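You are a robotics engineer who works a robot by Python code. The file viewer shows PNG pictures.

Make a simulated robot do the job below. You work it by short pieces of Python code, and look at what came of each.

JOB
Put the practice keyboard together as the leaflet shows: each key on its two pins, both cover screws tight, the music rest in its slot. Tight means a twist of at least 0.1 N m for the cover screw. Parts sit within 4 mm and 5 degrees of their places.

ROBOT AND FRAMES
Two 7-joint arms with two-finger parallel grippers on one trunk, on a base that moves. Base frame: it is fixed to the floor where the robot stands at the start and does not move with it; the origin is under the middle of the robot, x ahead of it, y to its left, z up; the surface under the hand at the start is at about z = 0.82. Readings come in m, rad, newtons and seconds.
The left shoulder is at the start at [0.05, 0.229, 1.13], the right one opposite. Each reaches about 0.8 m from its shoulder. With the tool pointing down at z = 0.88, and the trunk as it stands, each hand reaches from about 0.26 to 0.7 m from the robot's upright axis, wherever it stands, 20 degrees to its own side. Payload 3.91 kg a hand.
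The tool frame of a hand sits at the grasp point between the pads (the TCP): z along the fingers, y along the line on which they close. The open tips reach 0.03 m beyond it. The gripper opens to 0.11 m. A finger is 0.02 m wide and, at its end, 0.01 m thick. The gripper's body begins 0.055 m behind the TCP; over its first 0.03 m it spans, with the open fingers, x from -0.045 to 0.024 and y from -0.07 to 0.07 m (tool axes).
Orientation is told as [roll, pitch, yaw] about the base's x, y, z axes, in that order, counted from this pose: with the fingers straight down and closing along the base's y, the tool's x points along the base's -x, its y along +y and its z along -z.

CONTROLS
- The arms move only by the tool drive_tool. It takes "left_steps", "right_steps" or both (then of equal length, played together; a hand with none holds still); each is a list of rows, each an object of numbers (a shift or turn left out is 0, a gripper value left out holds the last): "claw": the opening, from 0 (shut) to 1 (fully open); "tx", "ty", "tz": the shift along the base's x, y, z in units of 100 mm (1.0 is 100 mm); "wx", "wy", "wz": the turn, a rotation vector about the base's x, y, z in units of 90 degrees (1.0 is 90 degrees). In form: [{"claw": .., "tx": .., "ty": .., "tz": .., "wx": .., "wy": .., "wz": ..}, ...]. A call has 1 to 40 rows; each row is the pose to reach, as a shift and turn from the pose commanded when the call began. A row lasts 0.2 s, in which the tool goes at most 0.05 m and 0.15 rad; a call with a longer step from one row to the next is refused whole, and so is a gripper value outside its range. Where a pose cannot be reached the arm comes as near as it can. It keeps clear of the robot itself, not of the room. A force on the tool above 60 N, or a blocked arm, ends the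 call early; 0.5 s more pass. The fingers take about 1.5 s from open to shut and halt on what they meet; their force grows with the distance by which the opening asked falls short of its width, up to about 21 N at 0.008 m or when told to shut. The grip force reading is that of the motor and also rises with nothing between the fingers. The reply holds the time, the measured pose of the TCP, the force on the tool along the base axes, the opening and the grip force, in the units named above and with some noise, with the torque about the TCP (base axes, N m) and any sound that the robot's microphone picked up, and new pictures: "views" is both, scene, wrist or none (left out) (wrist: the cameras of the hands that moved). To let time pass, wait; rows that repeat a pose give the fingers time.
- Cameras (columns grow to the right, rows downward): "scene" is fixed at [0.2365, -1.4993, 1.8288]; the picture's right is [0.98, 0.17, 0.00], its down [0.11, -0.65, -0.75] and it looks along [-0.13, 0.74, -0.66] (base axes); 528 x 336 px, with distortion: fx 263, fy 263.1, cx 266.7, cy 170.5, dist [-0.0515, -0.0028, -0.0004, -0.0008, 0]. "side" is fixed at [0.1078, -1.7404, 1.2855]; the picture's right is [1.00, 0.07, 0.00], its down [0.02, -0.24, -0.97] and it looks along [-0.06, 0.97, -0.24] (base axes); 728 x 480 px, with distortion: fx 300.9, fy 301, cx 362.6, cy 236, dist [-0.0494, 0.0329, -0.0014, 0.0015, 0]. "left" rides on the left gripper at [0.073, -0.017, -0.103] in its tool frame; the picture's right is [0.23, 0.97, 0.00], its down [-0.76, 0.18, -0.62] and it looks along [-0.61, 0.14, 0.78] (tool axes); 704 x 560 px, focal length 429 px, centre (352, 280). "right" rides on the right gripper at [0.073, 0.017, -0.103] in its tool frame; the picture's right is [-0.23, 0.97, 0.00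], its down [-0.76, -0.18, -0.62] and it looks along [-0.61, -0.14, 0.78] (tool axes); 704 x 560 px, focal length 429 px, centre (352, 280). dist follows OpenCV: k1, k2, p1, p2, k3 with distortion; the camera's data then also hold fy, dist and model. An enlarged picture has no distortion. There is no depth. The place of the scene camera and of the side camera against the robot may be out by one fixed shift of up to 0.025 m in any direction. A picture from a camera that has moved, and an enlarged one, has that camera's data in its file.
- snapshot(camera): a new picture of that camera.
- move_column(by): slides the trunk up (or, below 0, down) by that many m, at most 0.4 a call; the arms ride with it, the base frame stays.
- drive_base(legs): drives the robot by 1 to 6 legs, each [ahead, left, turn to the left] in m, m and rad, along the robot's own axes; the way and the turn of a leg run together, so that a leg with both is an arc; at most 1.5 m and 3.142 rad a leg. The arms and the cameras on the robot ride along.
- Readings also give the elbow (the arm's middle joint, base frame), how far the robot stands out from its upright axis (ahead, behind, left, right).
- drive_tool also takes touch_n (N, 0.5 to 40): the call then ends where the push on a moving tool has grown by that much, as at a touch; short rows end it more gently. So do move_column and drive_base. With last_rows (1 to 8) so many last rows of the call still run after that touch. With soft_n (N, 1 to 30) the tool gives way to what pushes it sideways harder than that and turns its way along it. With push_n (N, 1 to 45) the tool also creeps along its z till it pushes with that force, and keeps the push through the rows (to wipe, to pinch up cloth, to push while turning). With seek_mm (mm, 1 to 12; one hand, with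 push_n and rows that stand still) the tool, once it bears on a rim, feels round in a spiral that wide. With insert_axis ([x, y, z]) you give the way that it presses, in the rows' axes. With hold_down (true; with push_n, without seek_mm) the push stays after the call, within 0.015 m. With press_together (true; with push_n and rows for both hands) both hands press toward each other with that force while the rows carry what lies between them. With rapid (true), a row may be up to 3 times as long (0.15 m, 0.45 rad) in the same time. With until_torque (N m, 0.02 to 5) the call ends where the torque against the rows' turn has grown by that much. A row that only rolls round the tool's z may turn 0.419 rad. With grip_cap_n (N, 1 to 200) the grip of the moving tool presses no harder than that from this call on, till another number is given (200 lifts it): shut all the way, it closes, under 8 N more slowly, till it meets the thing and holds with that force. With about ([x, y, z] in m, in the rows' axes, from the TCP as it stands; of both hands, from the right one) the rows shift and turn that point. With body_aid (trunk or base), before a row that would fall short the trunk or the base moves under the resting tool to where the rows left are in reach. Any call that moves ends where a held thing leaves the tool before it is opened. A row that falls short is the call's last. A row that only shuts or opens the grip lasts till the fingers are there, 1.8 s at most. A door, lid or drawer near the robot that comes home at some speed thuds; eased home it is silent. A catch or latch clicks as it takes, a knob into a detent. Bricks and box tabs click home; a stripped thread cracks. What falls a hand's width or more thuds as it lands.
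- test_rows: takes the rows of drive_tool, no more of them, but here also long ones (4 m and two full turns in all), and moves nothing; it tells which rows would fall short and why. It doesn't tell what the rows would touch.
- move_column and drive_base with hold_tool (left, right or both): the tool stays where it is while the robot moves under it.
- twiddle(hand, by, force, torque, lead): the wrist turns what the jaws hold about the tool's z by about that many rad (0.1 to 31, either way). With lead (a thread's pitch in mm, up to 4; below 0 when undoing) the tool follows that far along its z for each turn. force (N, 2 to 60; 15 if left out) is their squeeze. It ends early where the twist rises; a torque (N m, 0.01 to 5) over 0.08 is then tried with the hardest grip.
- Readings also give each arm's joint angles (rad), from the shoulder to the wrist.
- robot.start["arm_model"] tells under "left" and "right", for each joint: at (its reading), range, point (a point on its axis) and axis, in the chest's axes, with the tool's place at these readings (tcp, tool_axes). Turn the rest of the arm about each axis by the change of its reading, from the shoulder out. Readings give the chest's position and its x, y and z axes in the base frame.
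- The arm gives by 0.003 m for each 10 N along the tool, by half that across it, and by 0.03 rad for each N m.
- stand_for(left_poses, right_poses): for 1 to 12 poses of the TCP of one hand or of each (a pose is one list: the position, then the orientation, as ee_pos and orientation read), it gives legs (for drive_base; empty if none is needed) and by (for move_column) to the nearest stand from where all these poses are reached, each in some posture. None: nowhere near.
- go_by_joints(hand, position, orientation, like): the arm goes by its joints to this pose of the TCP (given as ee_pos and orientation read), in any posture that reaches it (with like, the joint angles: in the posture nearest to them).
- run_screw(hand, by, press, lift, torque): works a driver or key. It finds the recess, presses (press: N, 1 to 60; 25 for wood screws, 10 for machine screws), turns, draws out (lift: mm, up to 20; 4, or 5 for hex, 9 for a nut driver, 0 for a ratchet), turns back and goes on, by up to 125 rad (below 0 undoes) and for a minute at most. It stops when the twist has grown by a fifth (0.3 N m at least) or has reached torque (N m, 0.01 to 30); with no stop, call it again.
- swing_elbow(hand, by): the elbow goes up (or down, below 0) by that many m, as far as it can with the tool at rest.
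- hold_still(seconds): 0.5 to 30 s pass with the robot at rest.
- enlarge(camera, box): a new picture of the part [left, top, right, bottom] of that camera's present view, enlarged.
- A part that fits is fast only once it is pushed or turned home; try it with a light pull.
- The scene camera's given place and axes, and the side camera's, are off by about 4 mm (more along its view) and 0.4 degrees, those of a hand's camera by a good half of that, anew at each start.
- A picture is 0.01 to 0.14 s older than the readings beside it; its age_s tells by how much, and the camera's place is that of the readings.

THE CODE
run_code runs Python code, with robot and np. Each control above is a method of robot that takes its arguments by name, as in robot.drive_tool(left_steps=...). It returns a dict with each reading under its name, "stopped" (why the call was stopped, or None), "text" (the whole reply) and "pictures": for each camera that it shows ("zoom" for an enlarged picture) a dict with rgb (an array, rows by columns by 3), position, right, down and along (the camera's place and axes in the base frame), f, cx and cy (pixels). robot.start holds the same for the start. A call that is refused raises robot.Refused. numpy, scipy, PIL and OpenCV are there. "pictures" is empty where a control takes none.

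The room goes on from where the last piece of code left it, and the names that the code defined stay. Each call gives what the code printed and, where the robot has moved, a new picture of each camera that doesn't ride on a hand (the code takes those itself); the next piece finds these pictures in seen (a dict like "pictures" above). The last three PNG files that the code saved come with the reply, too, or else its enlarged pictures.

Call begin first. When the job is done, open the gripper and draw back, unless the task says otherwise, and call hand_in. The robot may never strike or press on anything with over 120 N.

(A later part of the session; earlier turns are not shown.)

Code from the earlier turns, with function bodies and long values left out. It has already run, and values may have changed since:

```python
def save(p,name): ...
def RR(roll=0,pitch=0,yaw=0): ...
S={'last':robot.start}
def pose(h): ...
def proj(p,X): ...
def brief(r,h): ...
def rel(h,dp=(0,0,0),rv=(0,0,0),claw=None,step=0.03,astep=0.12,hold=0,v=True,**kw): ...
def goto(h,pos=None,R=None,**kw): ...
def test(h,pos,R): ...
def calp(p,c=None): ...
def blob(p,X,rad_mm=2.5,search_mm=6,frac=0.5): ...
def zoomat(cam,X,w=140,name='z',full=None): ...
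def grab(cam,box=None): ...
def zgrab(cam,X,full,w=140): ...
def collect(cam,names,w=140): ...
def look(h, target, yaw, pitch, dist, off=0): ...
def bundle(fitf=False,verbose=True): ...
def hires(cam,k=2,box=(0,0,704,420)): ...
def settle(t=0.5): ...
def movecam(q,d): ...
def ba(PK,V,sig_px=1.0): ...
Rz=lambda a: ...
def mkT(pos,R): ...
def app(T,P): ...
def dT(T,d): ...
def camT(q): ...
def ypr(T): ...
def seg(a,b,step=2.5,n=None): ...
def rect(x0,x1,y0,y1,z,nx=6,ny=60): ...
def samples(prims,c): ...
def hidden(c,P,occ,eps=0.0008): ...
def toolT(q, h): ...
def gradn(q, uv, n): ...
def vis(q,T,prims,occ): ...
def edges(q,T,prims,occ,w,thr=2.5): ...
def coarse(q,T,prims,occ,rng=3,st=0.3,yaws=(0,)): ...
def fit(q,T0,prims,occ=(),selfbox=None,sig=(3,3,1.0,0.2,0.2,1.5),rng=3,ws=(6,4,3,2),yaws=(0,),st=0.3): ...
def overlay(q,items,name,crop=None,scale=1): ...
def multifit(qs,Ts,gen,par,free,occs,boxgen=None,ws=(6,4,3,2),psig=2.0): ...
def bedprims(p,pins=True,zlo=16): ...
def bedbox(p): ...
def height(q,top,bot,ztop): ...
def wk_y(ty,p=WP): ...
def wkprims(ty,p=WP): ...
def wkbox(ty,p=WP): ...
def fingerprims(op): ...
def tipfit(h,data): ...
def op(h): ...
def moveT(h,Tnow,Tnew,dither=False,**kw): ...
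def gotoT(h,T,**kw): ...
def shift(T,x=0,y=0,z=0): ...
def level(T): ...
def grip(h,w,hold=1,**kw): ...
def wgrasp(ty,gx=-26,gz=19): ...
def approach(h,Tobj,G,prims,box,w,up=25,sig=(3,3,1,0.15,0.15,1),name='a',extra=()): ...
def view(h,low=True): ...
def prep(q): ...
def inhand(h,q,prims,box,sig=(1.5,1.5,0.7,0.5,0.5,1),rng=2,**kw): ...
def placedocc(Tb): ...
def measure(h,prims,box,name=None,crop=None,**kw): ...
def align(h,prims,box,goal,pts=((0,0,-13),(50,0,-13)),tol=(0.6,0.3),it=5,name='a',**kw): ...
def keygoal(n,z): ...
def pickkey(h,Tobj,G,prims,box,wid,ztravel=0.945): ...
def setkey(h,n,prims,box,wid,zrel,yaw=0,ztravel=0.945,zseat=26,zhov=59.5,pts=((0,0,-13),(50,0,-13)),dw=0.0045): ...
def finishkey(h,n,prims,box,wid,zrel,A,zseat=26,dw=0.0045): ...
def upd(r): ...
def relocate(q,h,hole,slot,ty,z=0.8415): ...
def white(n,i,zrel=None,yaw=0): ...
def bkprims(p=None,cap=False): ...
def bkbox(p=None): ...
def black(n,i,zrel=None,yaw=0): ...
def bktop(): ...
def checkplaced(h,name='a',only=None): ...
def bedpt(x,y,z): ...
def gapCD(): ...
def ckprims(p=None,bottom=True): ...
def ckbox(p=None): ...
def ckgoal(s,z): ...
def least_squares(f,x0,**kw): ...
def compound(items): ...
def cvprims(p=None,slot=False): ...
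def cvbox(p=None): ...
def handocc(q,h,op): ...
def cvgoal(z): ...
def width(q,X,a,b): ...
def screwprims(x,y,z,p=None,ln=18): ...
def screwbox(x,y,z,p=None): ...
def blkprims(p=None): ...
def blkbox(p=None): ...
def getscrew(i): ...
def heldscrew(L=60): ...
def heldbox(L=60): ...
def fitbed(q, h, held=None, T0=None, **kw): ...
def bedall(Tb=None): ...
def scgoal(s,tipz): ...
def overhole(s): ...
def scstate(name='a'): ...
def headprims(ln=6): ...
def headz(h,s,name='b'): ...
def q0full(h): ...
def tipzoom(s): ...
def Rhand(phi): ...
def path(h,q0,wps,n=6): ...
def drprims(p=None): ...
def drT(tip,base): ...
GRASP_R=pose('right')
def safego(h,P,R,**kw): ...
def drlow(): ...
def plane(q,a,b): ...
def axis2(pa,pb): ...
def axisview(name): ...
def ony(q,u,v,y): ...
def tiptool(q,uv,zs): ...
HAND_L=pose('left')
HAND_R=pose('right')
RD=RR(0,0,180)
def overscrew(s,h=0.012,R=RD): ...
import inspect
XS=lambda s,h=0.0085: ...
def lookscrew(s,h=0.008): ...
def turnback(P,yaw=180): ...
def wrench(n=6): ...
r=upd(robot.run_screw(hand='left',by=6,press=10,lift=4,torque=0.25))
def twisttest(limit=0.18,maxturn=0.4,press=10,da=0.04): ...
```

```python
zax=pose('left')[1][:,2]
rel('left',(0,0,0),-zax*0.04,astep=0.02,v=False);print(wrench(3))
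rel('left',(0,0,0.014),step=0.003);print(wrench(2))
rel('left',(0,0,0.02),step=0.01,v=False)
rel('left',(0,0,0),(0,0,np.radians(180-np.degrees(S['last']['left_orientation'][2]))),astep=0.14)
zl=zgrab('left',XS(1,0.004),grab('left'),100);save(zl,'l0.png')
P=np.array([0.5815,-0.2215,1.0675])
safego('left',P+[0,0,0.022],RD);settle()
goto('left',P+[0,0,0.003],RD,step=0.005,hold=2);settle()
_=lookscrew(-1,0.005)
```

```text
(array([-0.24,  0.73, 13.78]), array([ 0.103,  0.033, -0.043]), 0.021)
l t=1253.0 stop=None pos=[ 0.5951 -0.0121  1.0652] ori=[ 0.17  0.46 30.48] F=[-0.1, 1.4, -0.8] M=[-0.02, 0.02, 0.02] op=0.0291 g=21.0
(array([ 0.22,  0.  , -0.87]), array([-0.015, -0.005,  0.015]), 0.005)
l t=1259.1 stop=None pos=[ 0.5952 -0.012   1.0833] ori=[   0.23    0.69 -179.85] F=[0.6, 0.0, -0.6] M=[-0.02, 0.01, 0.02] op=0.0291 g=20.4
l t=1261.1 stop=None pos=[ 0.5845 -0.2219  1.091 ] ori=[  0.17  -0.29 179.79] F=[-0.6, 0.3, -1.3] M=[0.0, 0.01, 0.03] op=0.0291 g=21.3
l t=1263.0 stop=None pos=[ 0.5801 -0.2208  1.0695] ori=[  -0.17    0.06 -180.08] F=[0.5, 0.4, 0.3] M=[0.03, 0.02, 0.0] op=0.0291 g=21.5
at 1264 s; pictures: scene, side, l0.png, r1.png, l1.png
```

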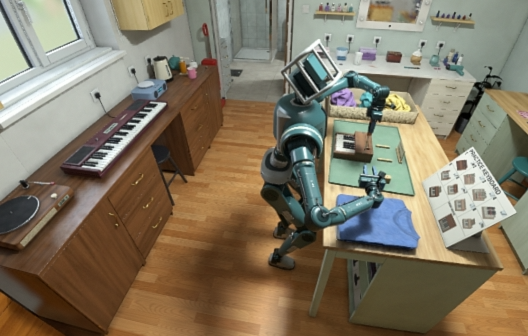

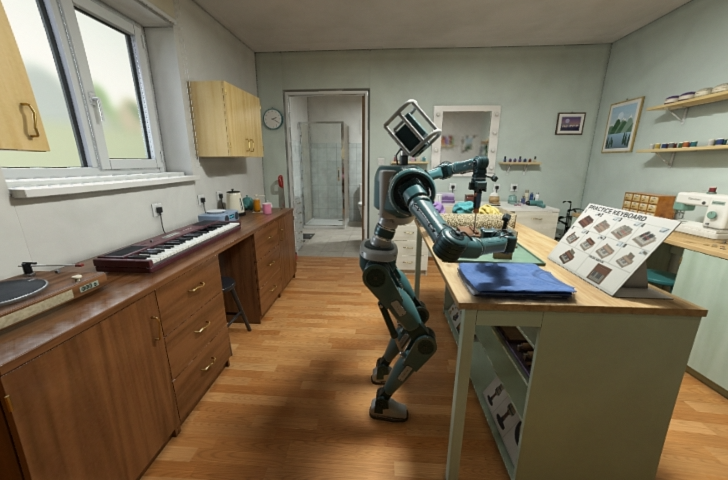

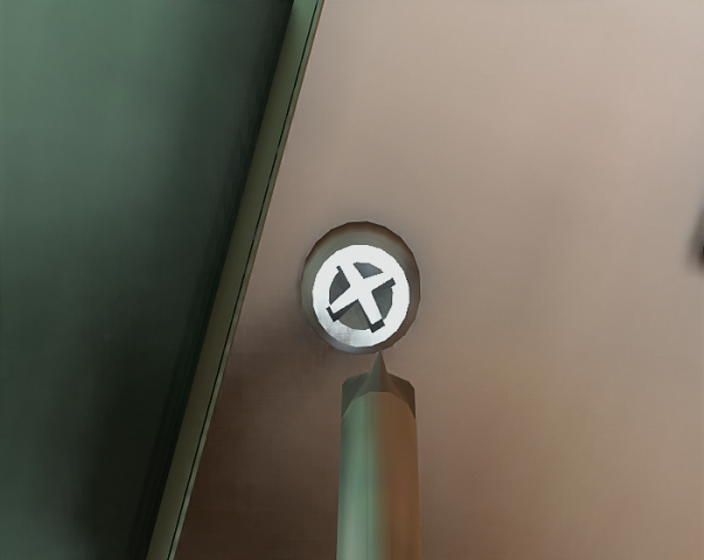

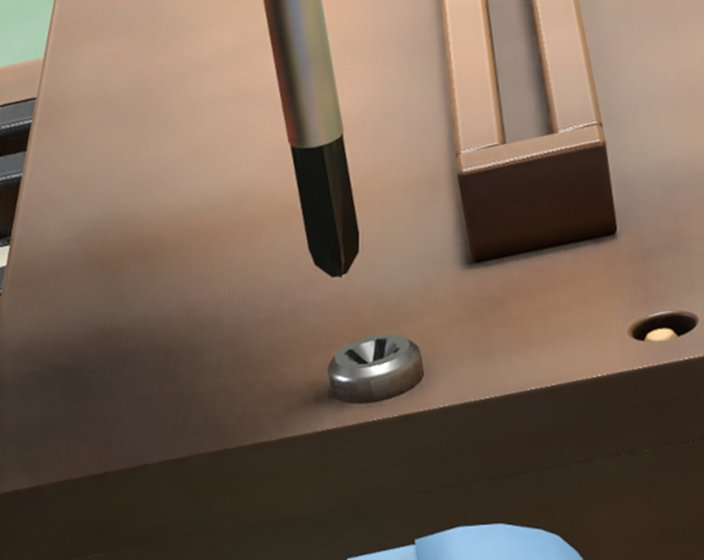

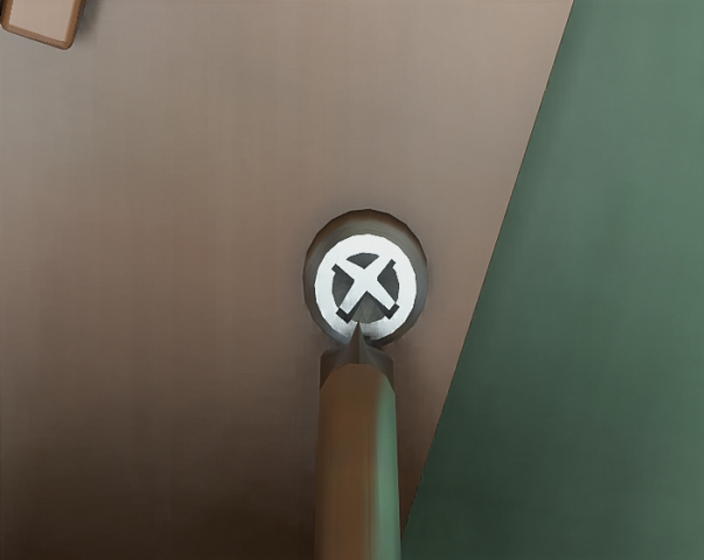

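```python
rel('left',(0.0022,-0.0005,-0.003),step=0.004,hold=2);settle()
zr=zgrab('right',XS(-1,0.012),grab('right'),90);save(zr,'r0.png')
zl=zgrab('left',XS(-1,0.005),grab('left'),100);save(zl,'l0.png')
```

```text
l t=1264.2 stop=None pos=[ 0.5824 -0.2219  1.0668] ori=[ -0.11   0.   180.08] F=[0.2, 0.3, -0.4] M=[-0.02, -0.02, 0.0] op=0.0291 g=20.7
at 1265 s; pictures: scene, side, r0.png, l0.png
```

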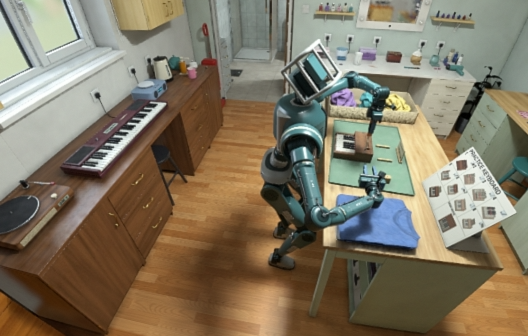

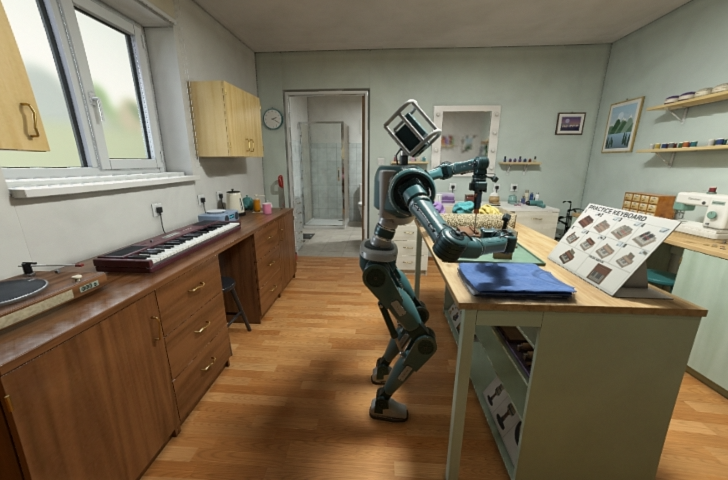

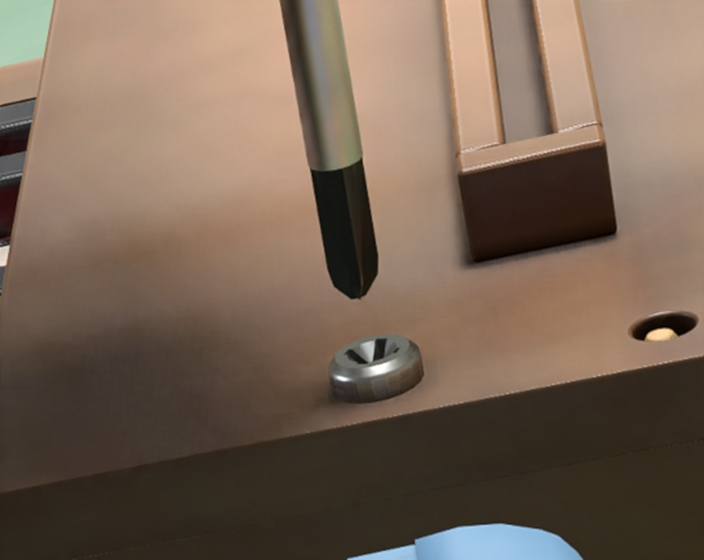

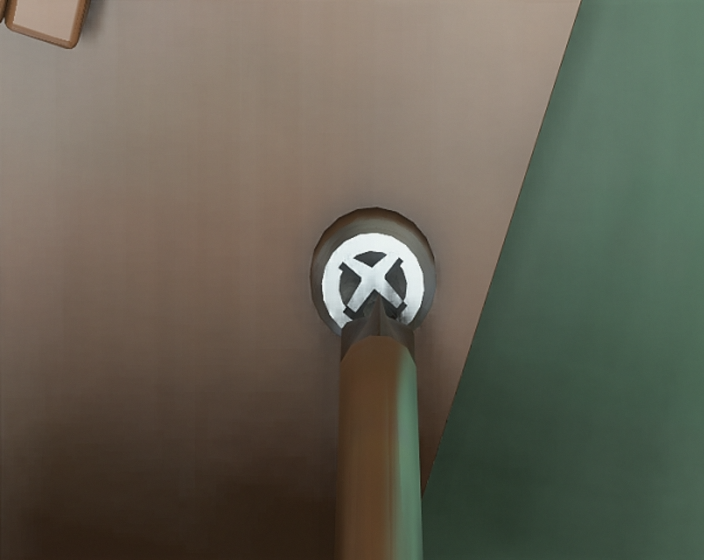

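```python
r=upd(robot.run_screw(hand='left',by=3,press=10,lift=4,torque=0.22))
print(r['text'],r['stopped'])
_=lookscrew(-1,0.005)
```

```text
>> turned: 0.07
time: 1283.2
left_ee_pos: [0.5811, -0.2216, 1.0572]
left_orientation: [-0.005, 0.01, 2.288]
left_ft_force: [0.5, -0.5, 0.1]
left_moment: [-0.06, -0.01, -0.01]
left_opening: 0.0291
left_grasp_force: 20.8
left_joint angles: [1.716, 0.691, -1.422, 1.92, -1.389, 1.751, 0.398]
left_elbow: [0.4681, 0.0519, 1.1871]
right_ee_pos: [0.5589, -0.4901, 0.981]
right_orientation: [-1.38, 1.567, -2.955]
right_ft_force: [0.2, 0.0, 0.2]
right_moment: [0.02, -0.03, 0.0]
right_opening: 0.0302
right_grasp_force: 0.1
right_joint angles: [0.539, 1.075, -0.859, 1.899, -0.41, 0.888, -1.684]
right_elbow: [0.313, -0.8543, 1.0156]
trunk travel left (down, up): [-0.369, 0.134]
robot x, y, heading: [0.1676, -0.3572, 0.003]
stands out: [0.496, 0.295, 0.473, 0.567]
chest position: [0.1704, -0.3599, 1.1493]
chest axes: [[1.0, 0.0016, 0.0001], [-0.0016, 1.0, 0.0], [-0.0001, 0.0, 1.0]]
turned: 0.07
stopped: the twist has grown the twist has grown
at 1283 s; pictures: scene, side, r1.png, l1.png
```

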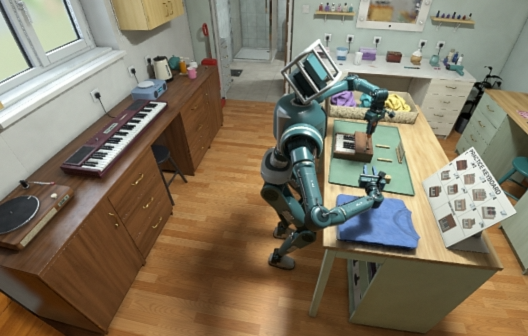

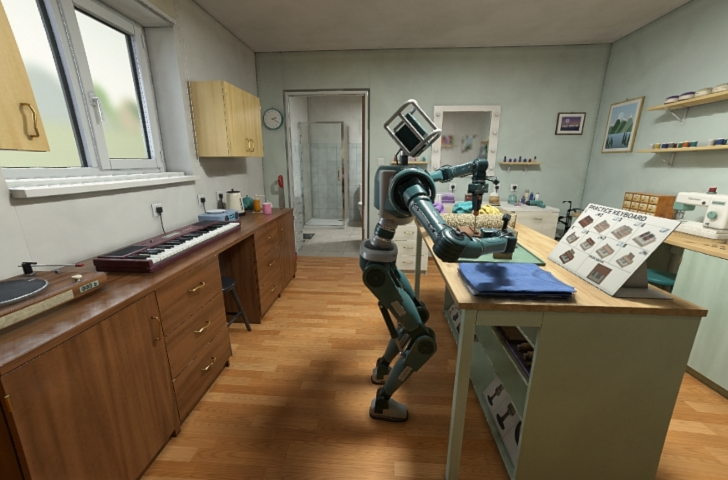

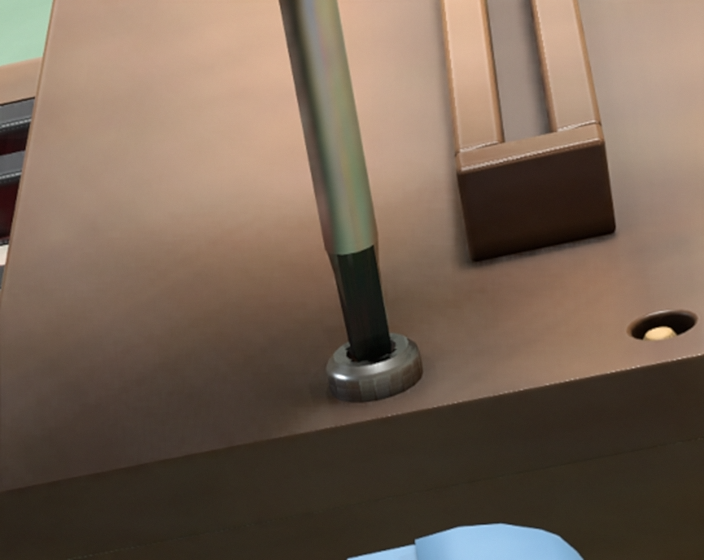

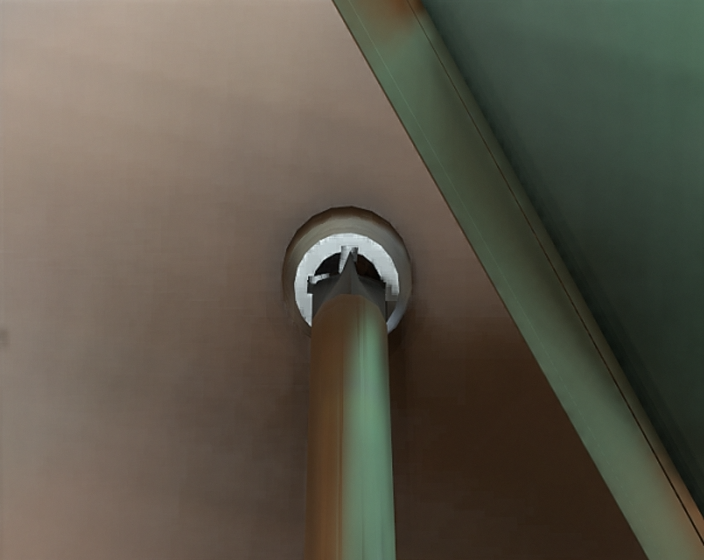

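```python
rel('left',(0,0,0.012),step=0.003);print(wrench(2))
rel('left',(0,0,0.03),step=0.015,v=False)
goto('left',None,RD,astep=0.14)
print(HAND_L,HAND_R,GRASP_R)
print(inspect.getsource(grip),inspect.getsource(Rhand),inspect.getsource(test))
print(pose('right'))
```

```text
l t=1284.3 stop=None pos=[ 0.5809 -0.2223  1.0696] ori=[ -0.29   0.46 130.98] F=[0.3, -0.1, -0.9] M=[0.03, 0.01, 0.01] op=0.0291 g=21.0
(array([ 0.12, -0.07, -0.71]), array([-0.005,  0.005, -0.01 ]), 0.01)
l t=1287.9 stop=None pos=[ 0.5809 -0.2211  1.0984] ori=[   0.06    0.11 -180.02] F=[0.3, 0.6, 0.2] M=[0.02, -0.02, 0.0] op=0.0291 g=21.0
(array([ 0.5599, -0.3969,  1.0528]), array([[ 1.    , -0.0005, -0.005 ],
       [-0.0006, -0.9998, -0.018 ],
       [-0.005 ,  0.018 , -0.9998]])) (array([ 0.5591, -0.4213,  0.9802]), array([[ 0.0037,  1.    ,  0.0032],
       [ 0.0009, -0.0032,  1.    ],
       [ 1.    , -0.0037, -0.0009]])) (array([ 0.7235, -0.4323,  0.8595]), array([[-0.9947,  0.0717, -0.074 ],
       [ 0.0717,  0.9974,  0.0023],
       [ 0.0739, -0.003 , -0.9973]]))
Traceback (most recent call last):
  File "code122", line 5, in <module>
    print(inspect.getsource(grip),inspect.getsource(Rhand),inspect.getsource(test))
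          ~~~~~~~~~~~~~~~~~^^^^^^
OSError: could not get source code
at 1288 s; pictures: scene, side
```

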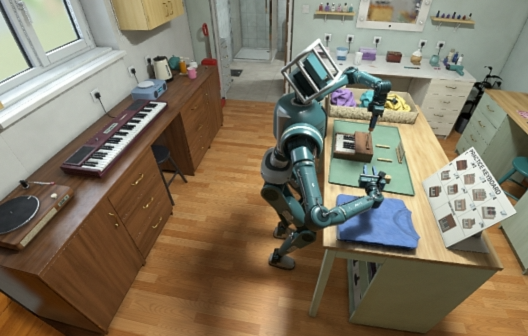

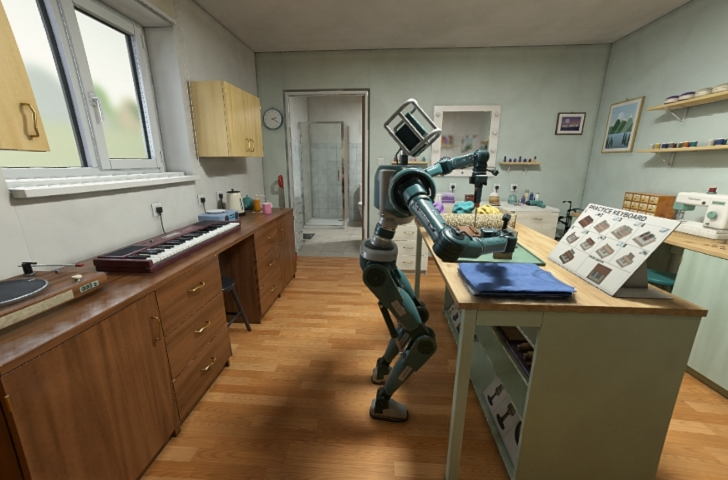

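```python
safego('left',HAND_L[0]+[0,0,0.04],HAND_L[1]);settle()
goto('left',HAND_L[0],HAND_L[1],step=0.01,hold=2);settle()
goto('right',HAND_R[0]+[0,-0.045,0],HAND_R[1],step=0.01,hold=2);settle()
save(grab('right'),'r0.png');save(grab('left'),'l0.png')
print(pose('left')[0],pose('right')[0],op('right'))
```

```text
l t=1289.5 stop=None pos=[ 0.5592 -0.3968  1.0935] ori=[   0.86   -0.34 -179.91] F=[0.3, 0.9, -0.5] M=[0.0, 0.03, -0.04] op=0.0291 g=20.9
l t=1291.4 stop=None pos=[ 0.5605 -0.3994  1.0531] ori=[   0.86   -0.34 -179.91] F=[-0.1, 0.3, -0.8] M=[0.03, 0.0, -0.01] op=0.0291 g=21.1
r t=1293.0 stop=None pos=[ 0.5594 -0.467   0.9776] ori=[ -81.65   89.73 -171.83] F=[0.6, 0.1, 0.2] M=[0.0, -0.01, 0.03] op=0.0302 g=0.0
[ 0.5605 -0.3994  1.0534] [ 0.5594 -0.4672  0.9776] 0.0302
at 1294 s; pictures: scene, side, r0.png, l0.png
```

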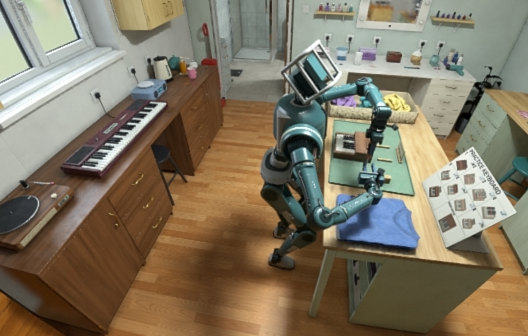

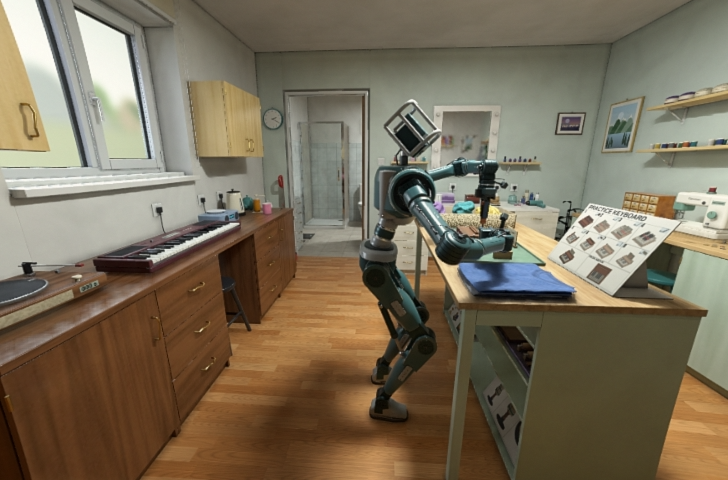

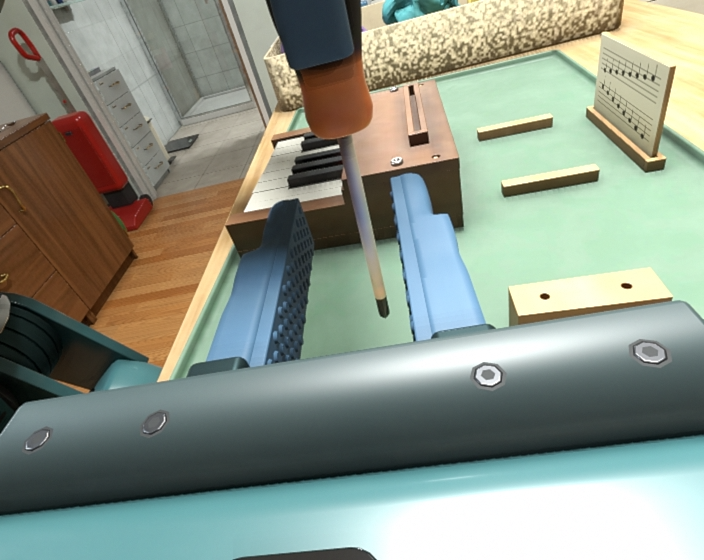

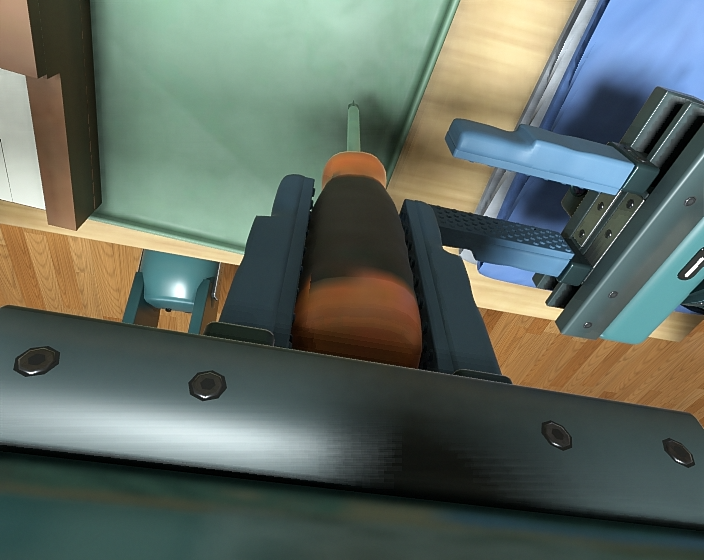

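```python
goto('right',np.array([0.5595,-0.4245,0.9790]),HAND_R[1],step=0.005,hold=2,touch_n=4);settle()
save(grab('right'),'r0.png');save(grab('left',[250,60,550,300]),'l0.png')
print(pose('left')[0],pose('right')[0],op('right'))
```

```text
r t=1295.9 stop=None pos=[ 0.5586 -0.4242  0.9803] ori=[ -80.56   89.67 -170.8 ] F=[-0.6, -0.2, -0.2] M=[-0.02, 0.0, -0.01] op=0.0302 g=0.1
[ 0.5605 -0.3994  1.0534] [ 0.5585 -0.4243  0.9803] 0.0302
at 1296 s; pictures: scene, side, r0.png, l0.png
```

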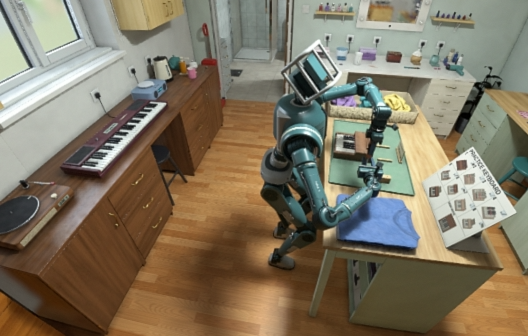

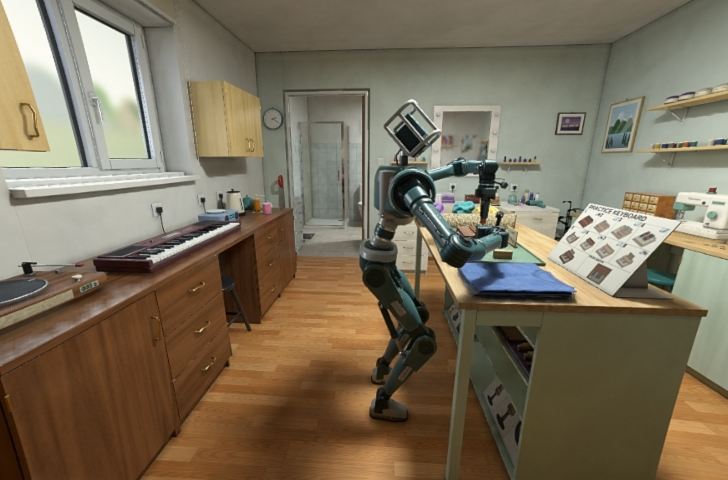

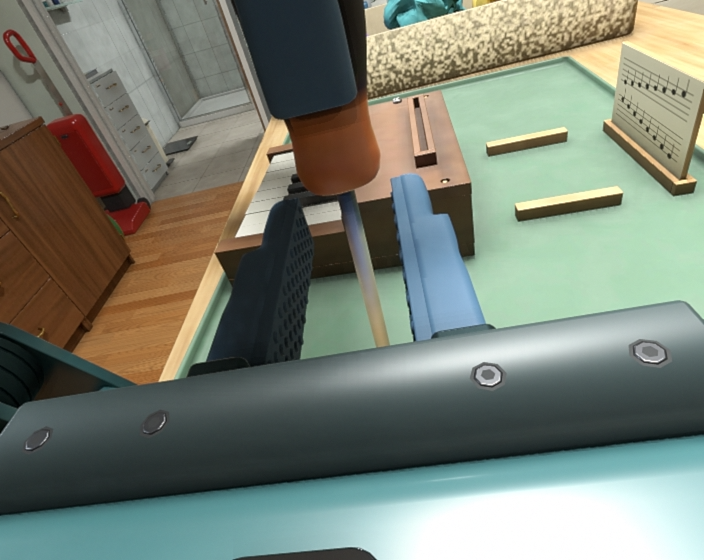

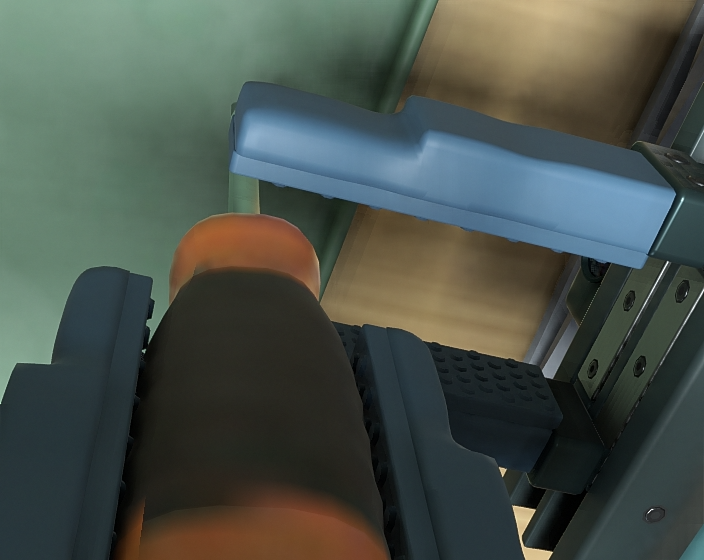

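```python
rel('right',(0.0012,0.0022,0),step=0.003,hold=2);settle()
r=upd(robot.drive_tool(right_steps=[{'claw':0.09}]*2))
r=upd(robot.drive_tool(right_steps=[{'claw':0.0}]*4,grip_cap_n=200));print(brief(r,'right'));print(brief(r,'left'))
settle()
save(grab('right',[200,80,500,320]),'r0.png');save(grab('left',[250,60,550,300]),'l0.png')
```

```text
r t=1297.1 stop=None pos=[ 0.5604 -0.423   0.9792] ori=[ -74.83   89.73 -165.18] F=[-0.1, -0.1, 0.0] M=[0.03, -0.04, 0.0] op=0.0302 g=0.2
t=1299.8 stop=None pos=[ 0.5601 -0.423   0.9791] ori=[-90.99  89.67 178.82] F=[-0.9, -0.8, 0.4] M=[-0.01, 0.13, -0.01] op=0.0054 g=20.9
t=1299.8 stop=None pos=[ 0.56   -0.3996  1.0532] ori=[   0.92   -0.11 -179.85] F=[0.9, 0.1, -0.9] M=[0.01, -0.22, 0.01] op=0.0291 g=21.1
at 1300 s; pictures: scene, side, r0.png, l0.png
```

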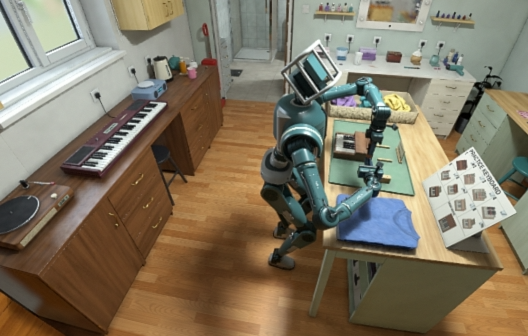

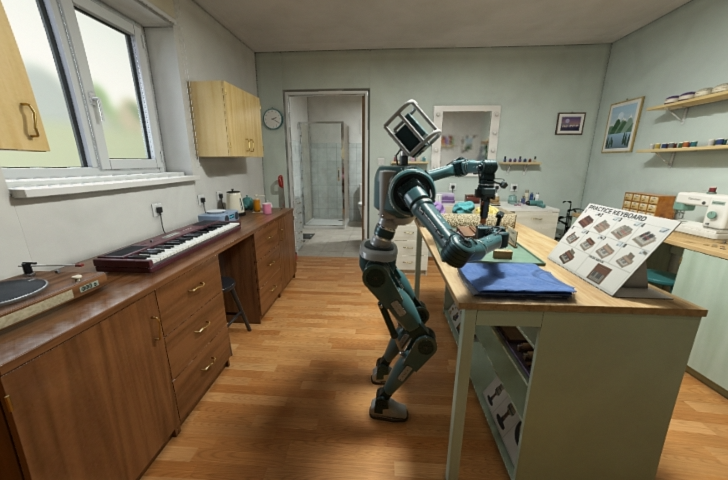

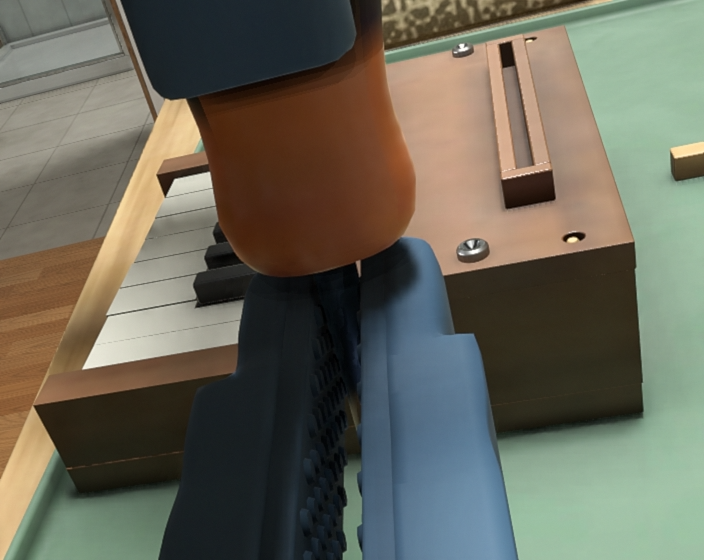

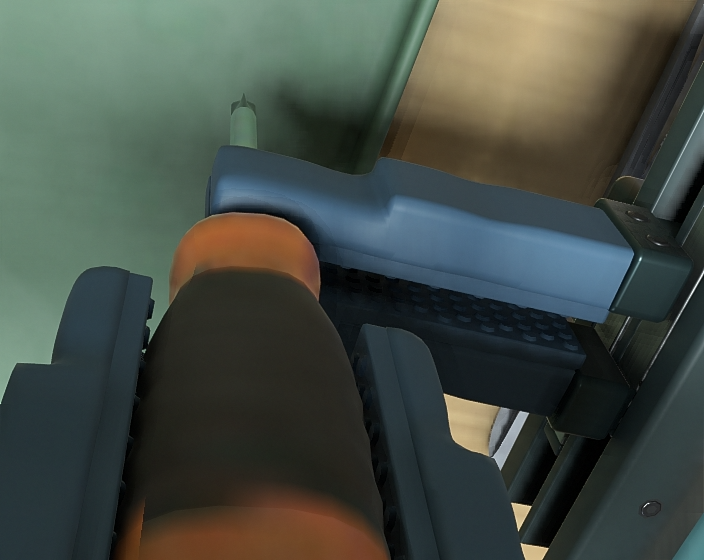

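```python
r=upd(robot.drive_tool(left_steps=[{'claw':0.31}]*2+[{'claw':0.36}]*2+[{'claw':0.48}]*3));print(brief(r,'left'));print(brief(r,'right'))
save(grab('left',[200,60,550,380]),'l0.png')
rel('left',(0,0,0.10),step=0.02,touch_n=5)
settle()
save(grab('right'),'r0.png');save(grab('left'),'l1.png')
```

```text
t=1302.5 stop=None pos=[ 0.5597 -0.3987  1.0529] ori=[   0.97   -0.57 -179.91] F=[-0.1, 0.4, -0.9] M=[0.02, 0.03, -0.02] op=0.0531 g=0.0
t=1302.5 stop=None pos=[ 0.5603 -0.4229  0.979 ] ori=[-139.52   90.01  130.23] F=[0.1, -0.1, 0.4] M=[0.0, -0.01, -0.04] op=0.0053 g=21.0
l t=1306.9 stop=None pos=[ 0.5596 -0.3974  1.1543] ori=[   1.09   -0.57 -179.91] F=[0.0, 0.0, -0.1] M=[-0.04, 0.01, 0.0] op=0.0531 g=0.1
at 1307 s; pictures: scene, side, l0.png, r0.png, l1.png
```

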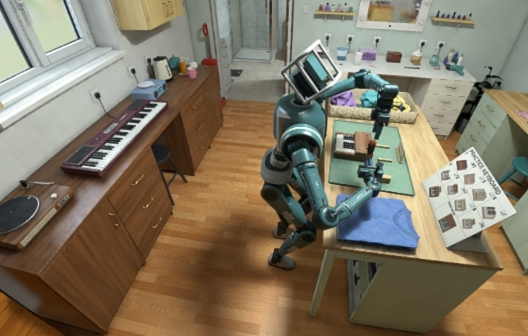

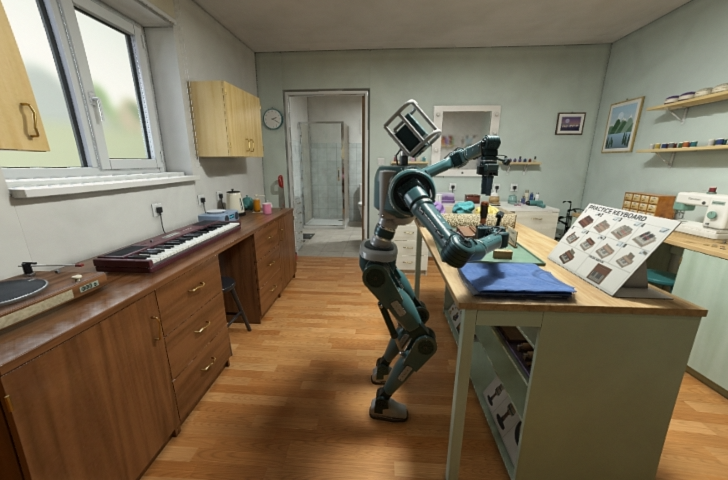

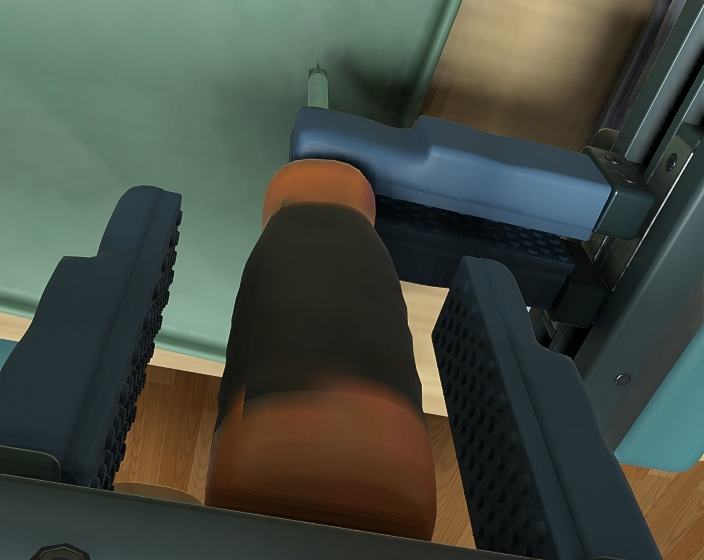

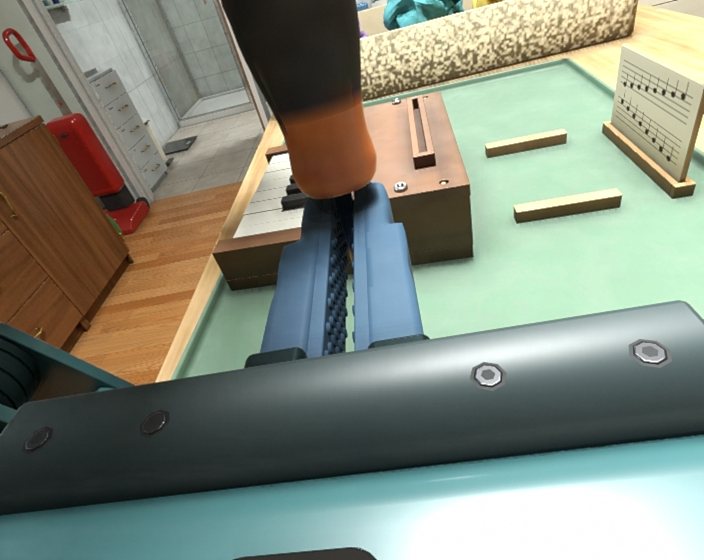

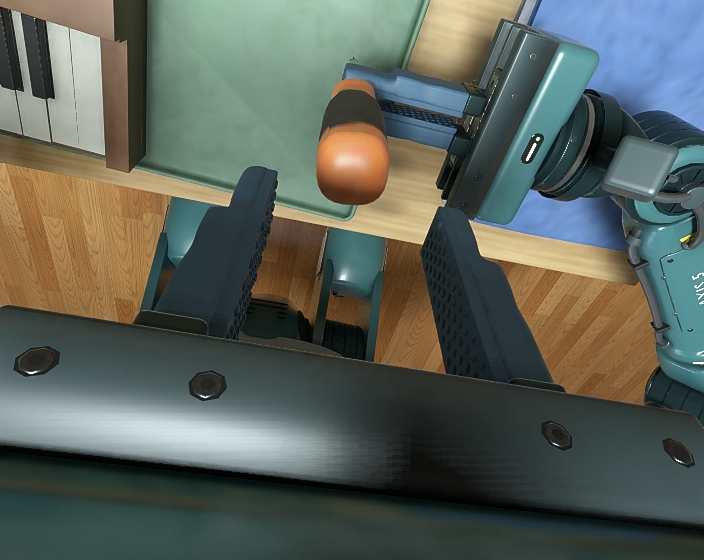

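```python
safego('left',np.array([0.60,-0.08,1.12]),RR(0,0,150));settle()
safego('right',np.array([0.62,-0.45,1.0]),RR(0,0,-90),astep=0.08);settle()
safego('right',np.array([0.715,-0.432,0.97]),GRASP_R[1],astep=0.08);settle()
print(S['last']['right_joint angles'],op('right'))
save(grab('right'),'r0.png')
save(grab('scene',[320,120,440,220]),'s0.png')
```

```text
l t=1310.1 stop=None pos=[ 0.601  -0.0809  1.1187] ori=[  0.29   0.06 149.94] F=[0.9, 0.2, 1.3] M=[0.01, -0.02, 0.02] op=0.0531 g=0.0
r t=1315.0 stop=None pos=[ 0.6187 -0.4494  1.0018] ori=[ -0.34   0.   -90.24] F=[-0.6, 0.3, -1.2] M=[0.03, 0.01, 0.02] op=0.0053 g=20.8
r t=1319.7 stop=None pos=[ 0.7136 -0.4311  0.97  ] ori=[ 0.    3.9  -3.84] F=[0.2, 0.5, -1.0] M=[-0.03, -0.05, -0.02] op=0.0053 g=21.1
[1.597, 0.276, -1.587, 1.176, -1.491, 1.611, -2.171] 0.0053
at 1320 s; pictures: scene, side, r0.png, s0.png
```

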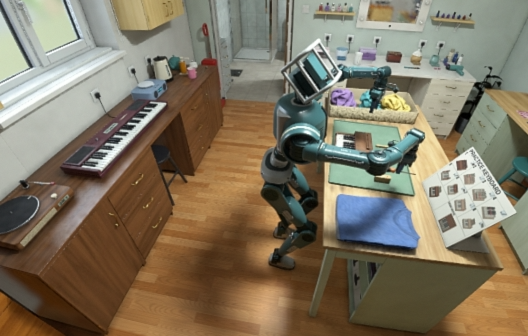

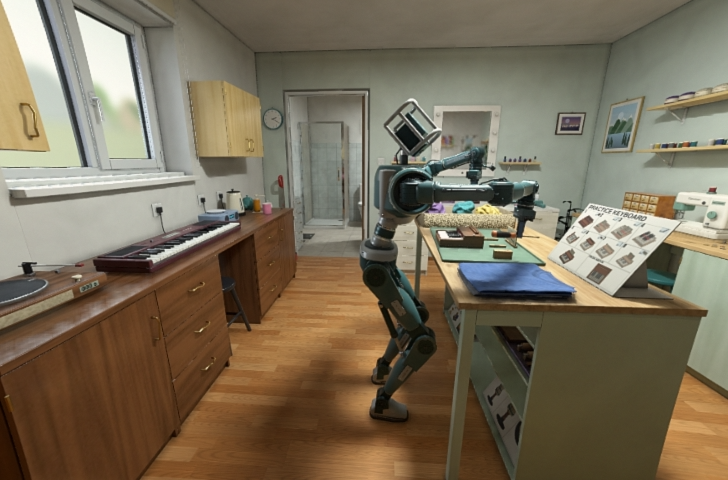

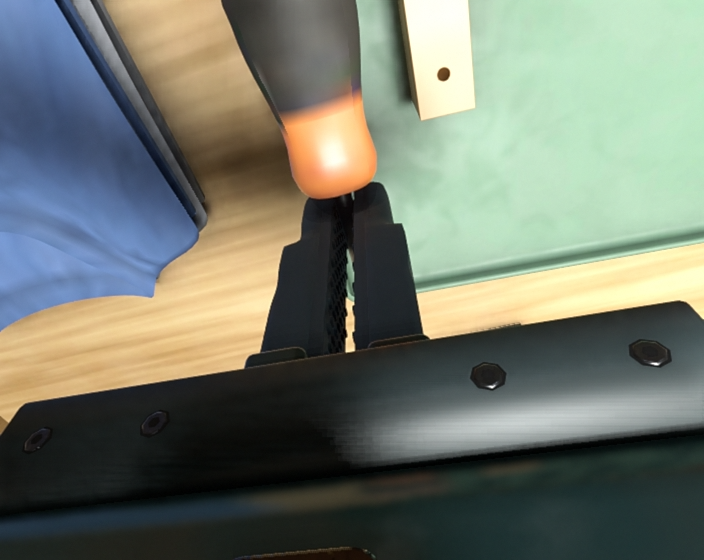

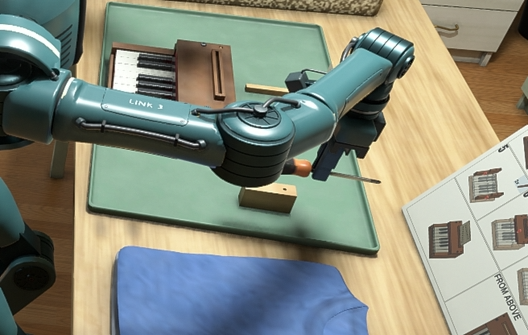

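```python
safego('right',GRASP_R[0]+[0,0,0.022],GRASP_R[1],step=0.02,hold=1);settle()
save(grab('right'),'r0.png')
save(grab('side',[470,215,550,268]),'s0.png')
```

```text
r t=1321.5 stop=None pos=[ 0.7254 -0.4316  0.8813] ori=[-0.17  4.18 -3.9 ] F=[-0.6, 0.1, -0.1] M=[-0.02, -0.03, 0.01] op=0.0053 g=21.2
at 1322 s; pictures: scene, side, r0.png, s0.png
```

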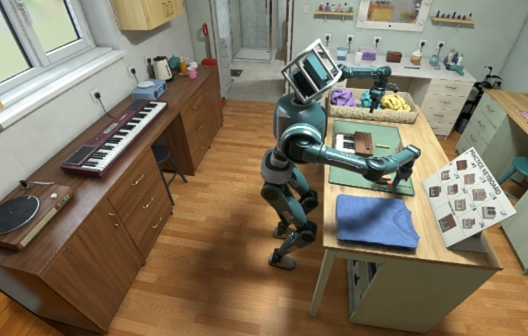

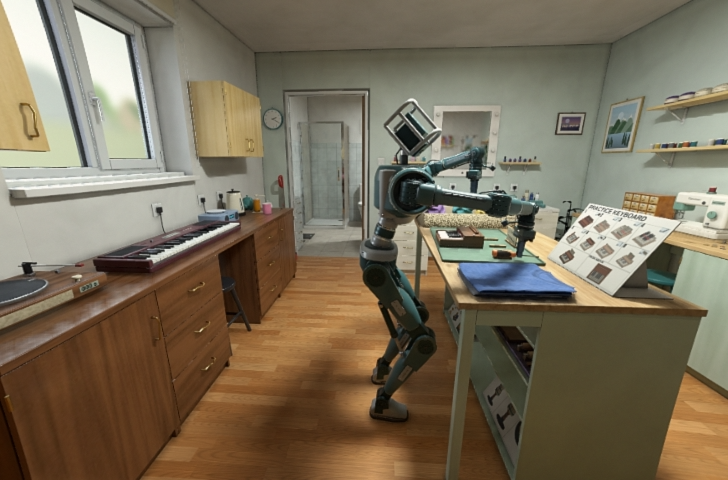

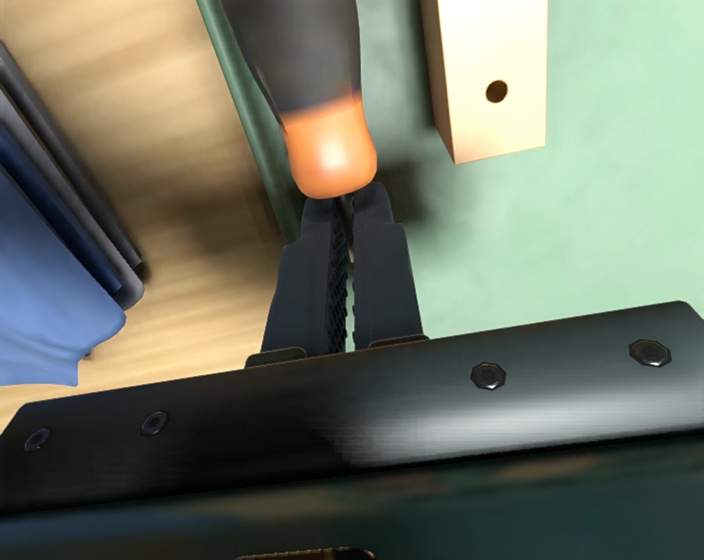

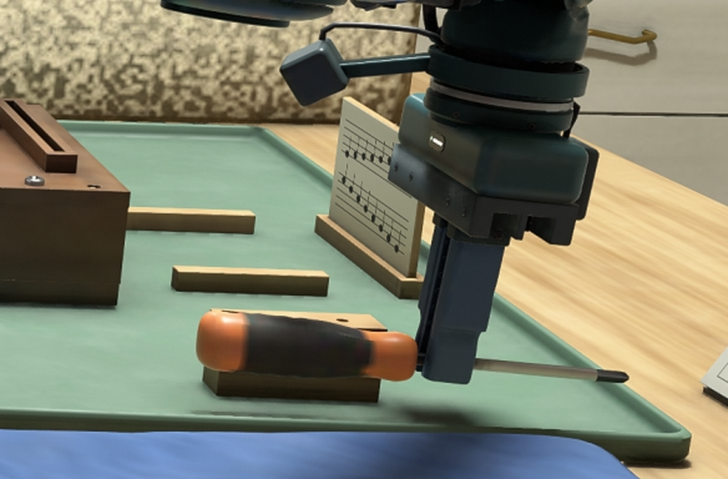

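```python
rel('right',(-0.002,0,-0.026),step=0.002,touch_n=2.5);r=settle();print(r['right_mean force'],r['right_moment'],r['right_ee_pos'])
save(grab('right'),'r0.png')
save(grab('side',[470,215,550,268]),'s0.png')
```

```text
>> stopped in row 14 (right hand): the force on the tool changed by as much as was asked; the commanded pose now lies on the row's line, as far along as the tool got
r t=1325.5 stop=stopped in row 14 (right hand): the force on the tool changed by as much as was asked; the commanded pose now lies on the row's line, as far along as the tool got pos=[ 0.7226 -0.4324  0.858 ] ori=[-0.17  4.3  -3.9 ] F=[0.4, -1.0, 0.3] M=[0.0, -0.01, 0.02] op=0.0053 g=20.6
[0.02, -0.04, -0.14] [-0.01, -0.01, 0.05] [0.7226, -0.4325, 0.858]
at 1326 s; pictures: scene, side, r0.png, s0.png
```

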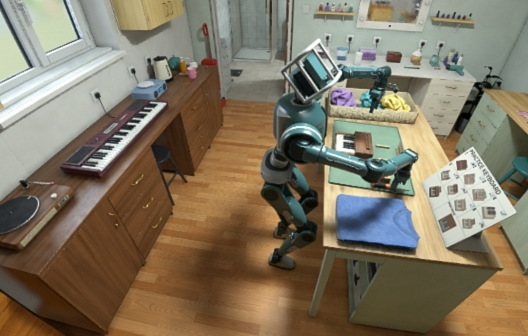

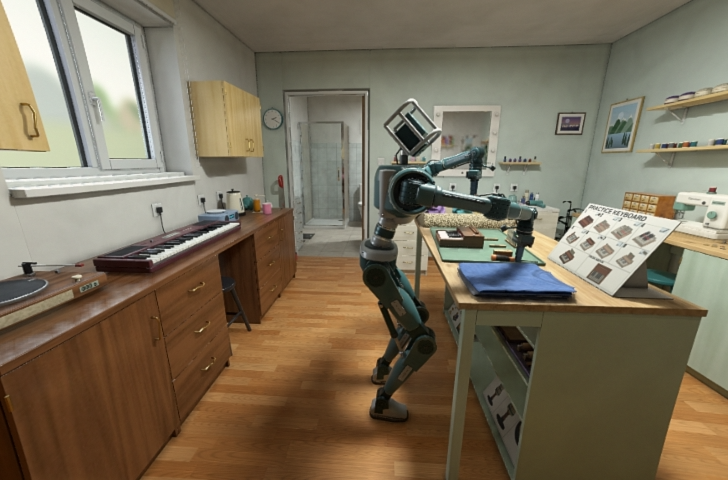

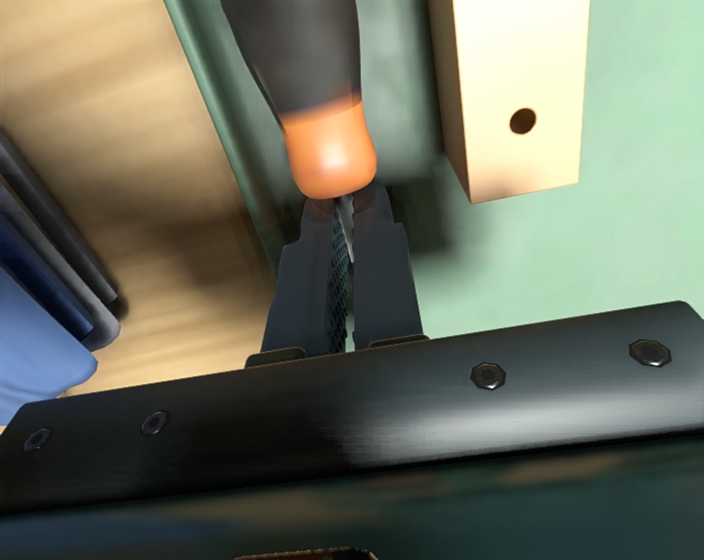

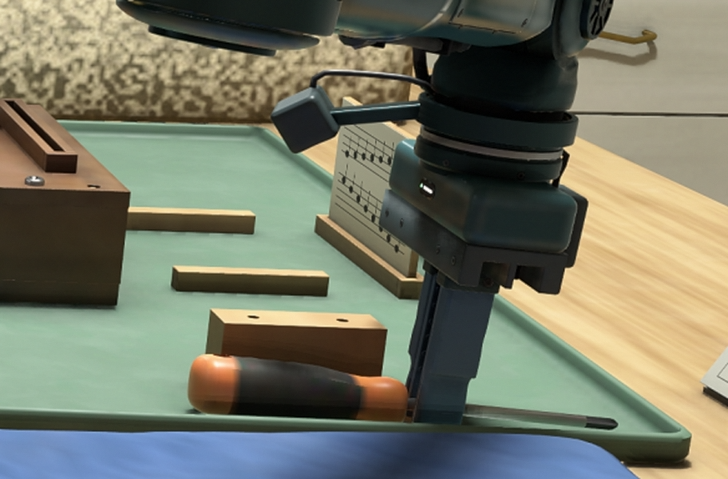

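```python
r=upd(robot.drive_tool(right_steps=[{'claw':0.06}]*2+[{'claw':0.10}]*2+[{'claw':0.14}]*3));print(brief(r,'right'))
settle(1.0)
save(grab('right'),'r0.png')
rel('right',(0,0,0.03),step=0.005,v=False)
rel('right',(-0.01,0,0.09),step=0.02)
settle(1.0)
save(grab('right'),'r1.png')
save(grab('side',[470,215,550,268]),'s0.png')
```

```text
t=1327.8 stop=None pos=[ 0.7227 -0.4325  0.858 ] ori=[-0.17  4.35 -4.01] F=[-0.1, -1.0, -0.3] M=[0.01, -0.02, -0.01] op=0.0148 g=0.0
r t=1331.9 stop=None pos=[ 0.7124 -0.4324  0.9778] ori=[-0.06  4.35 -4.01] F=[-0.2, 0.0, 0.0] M=[-0.01, 0.0, 0.02] op=0.0148 g=0.0
at 1333 s; pictures: scene, side, r0.png, r1.png, s0.png
```

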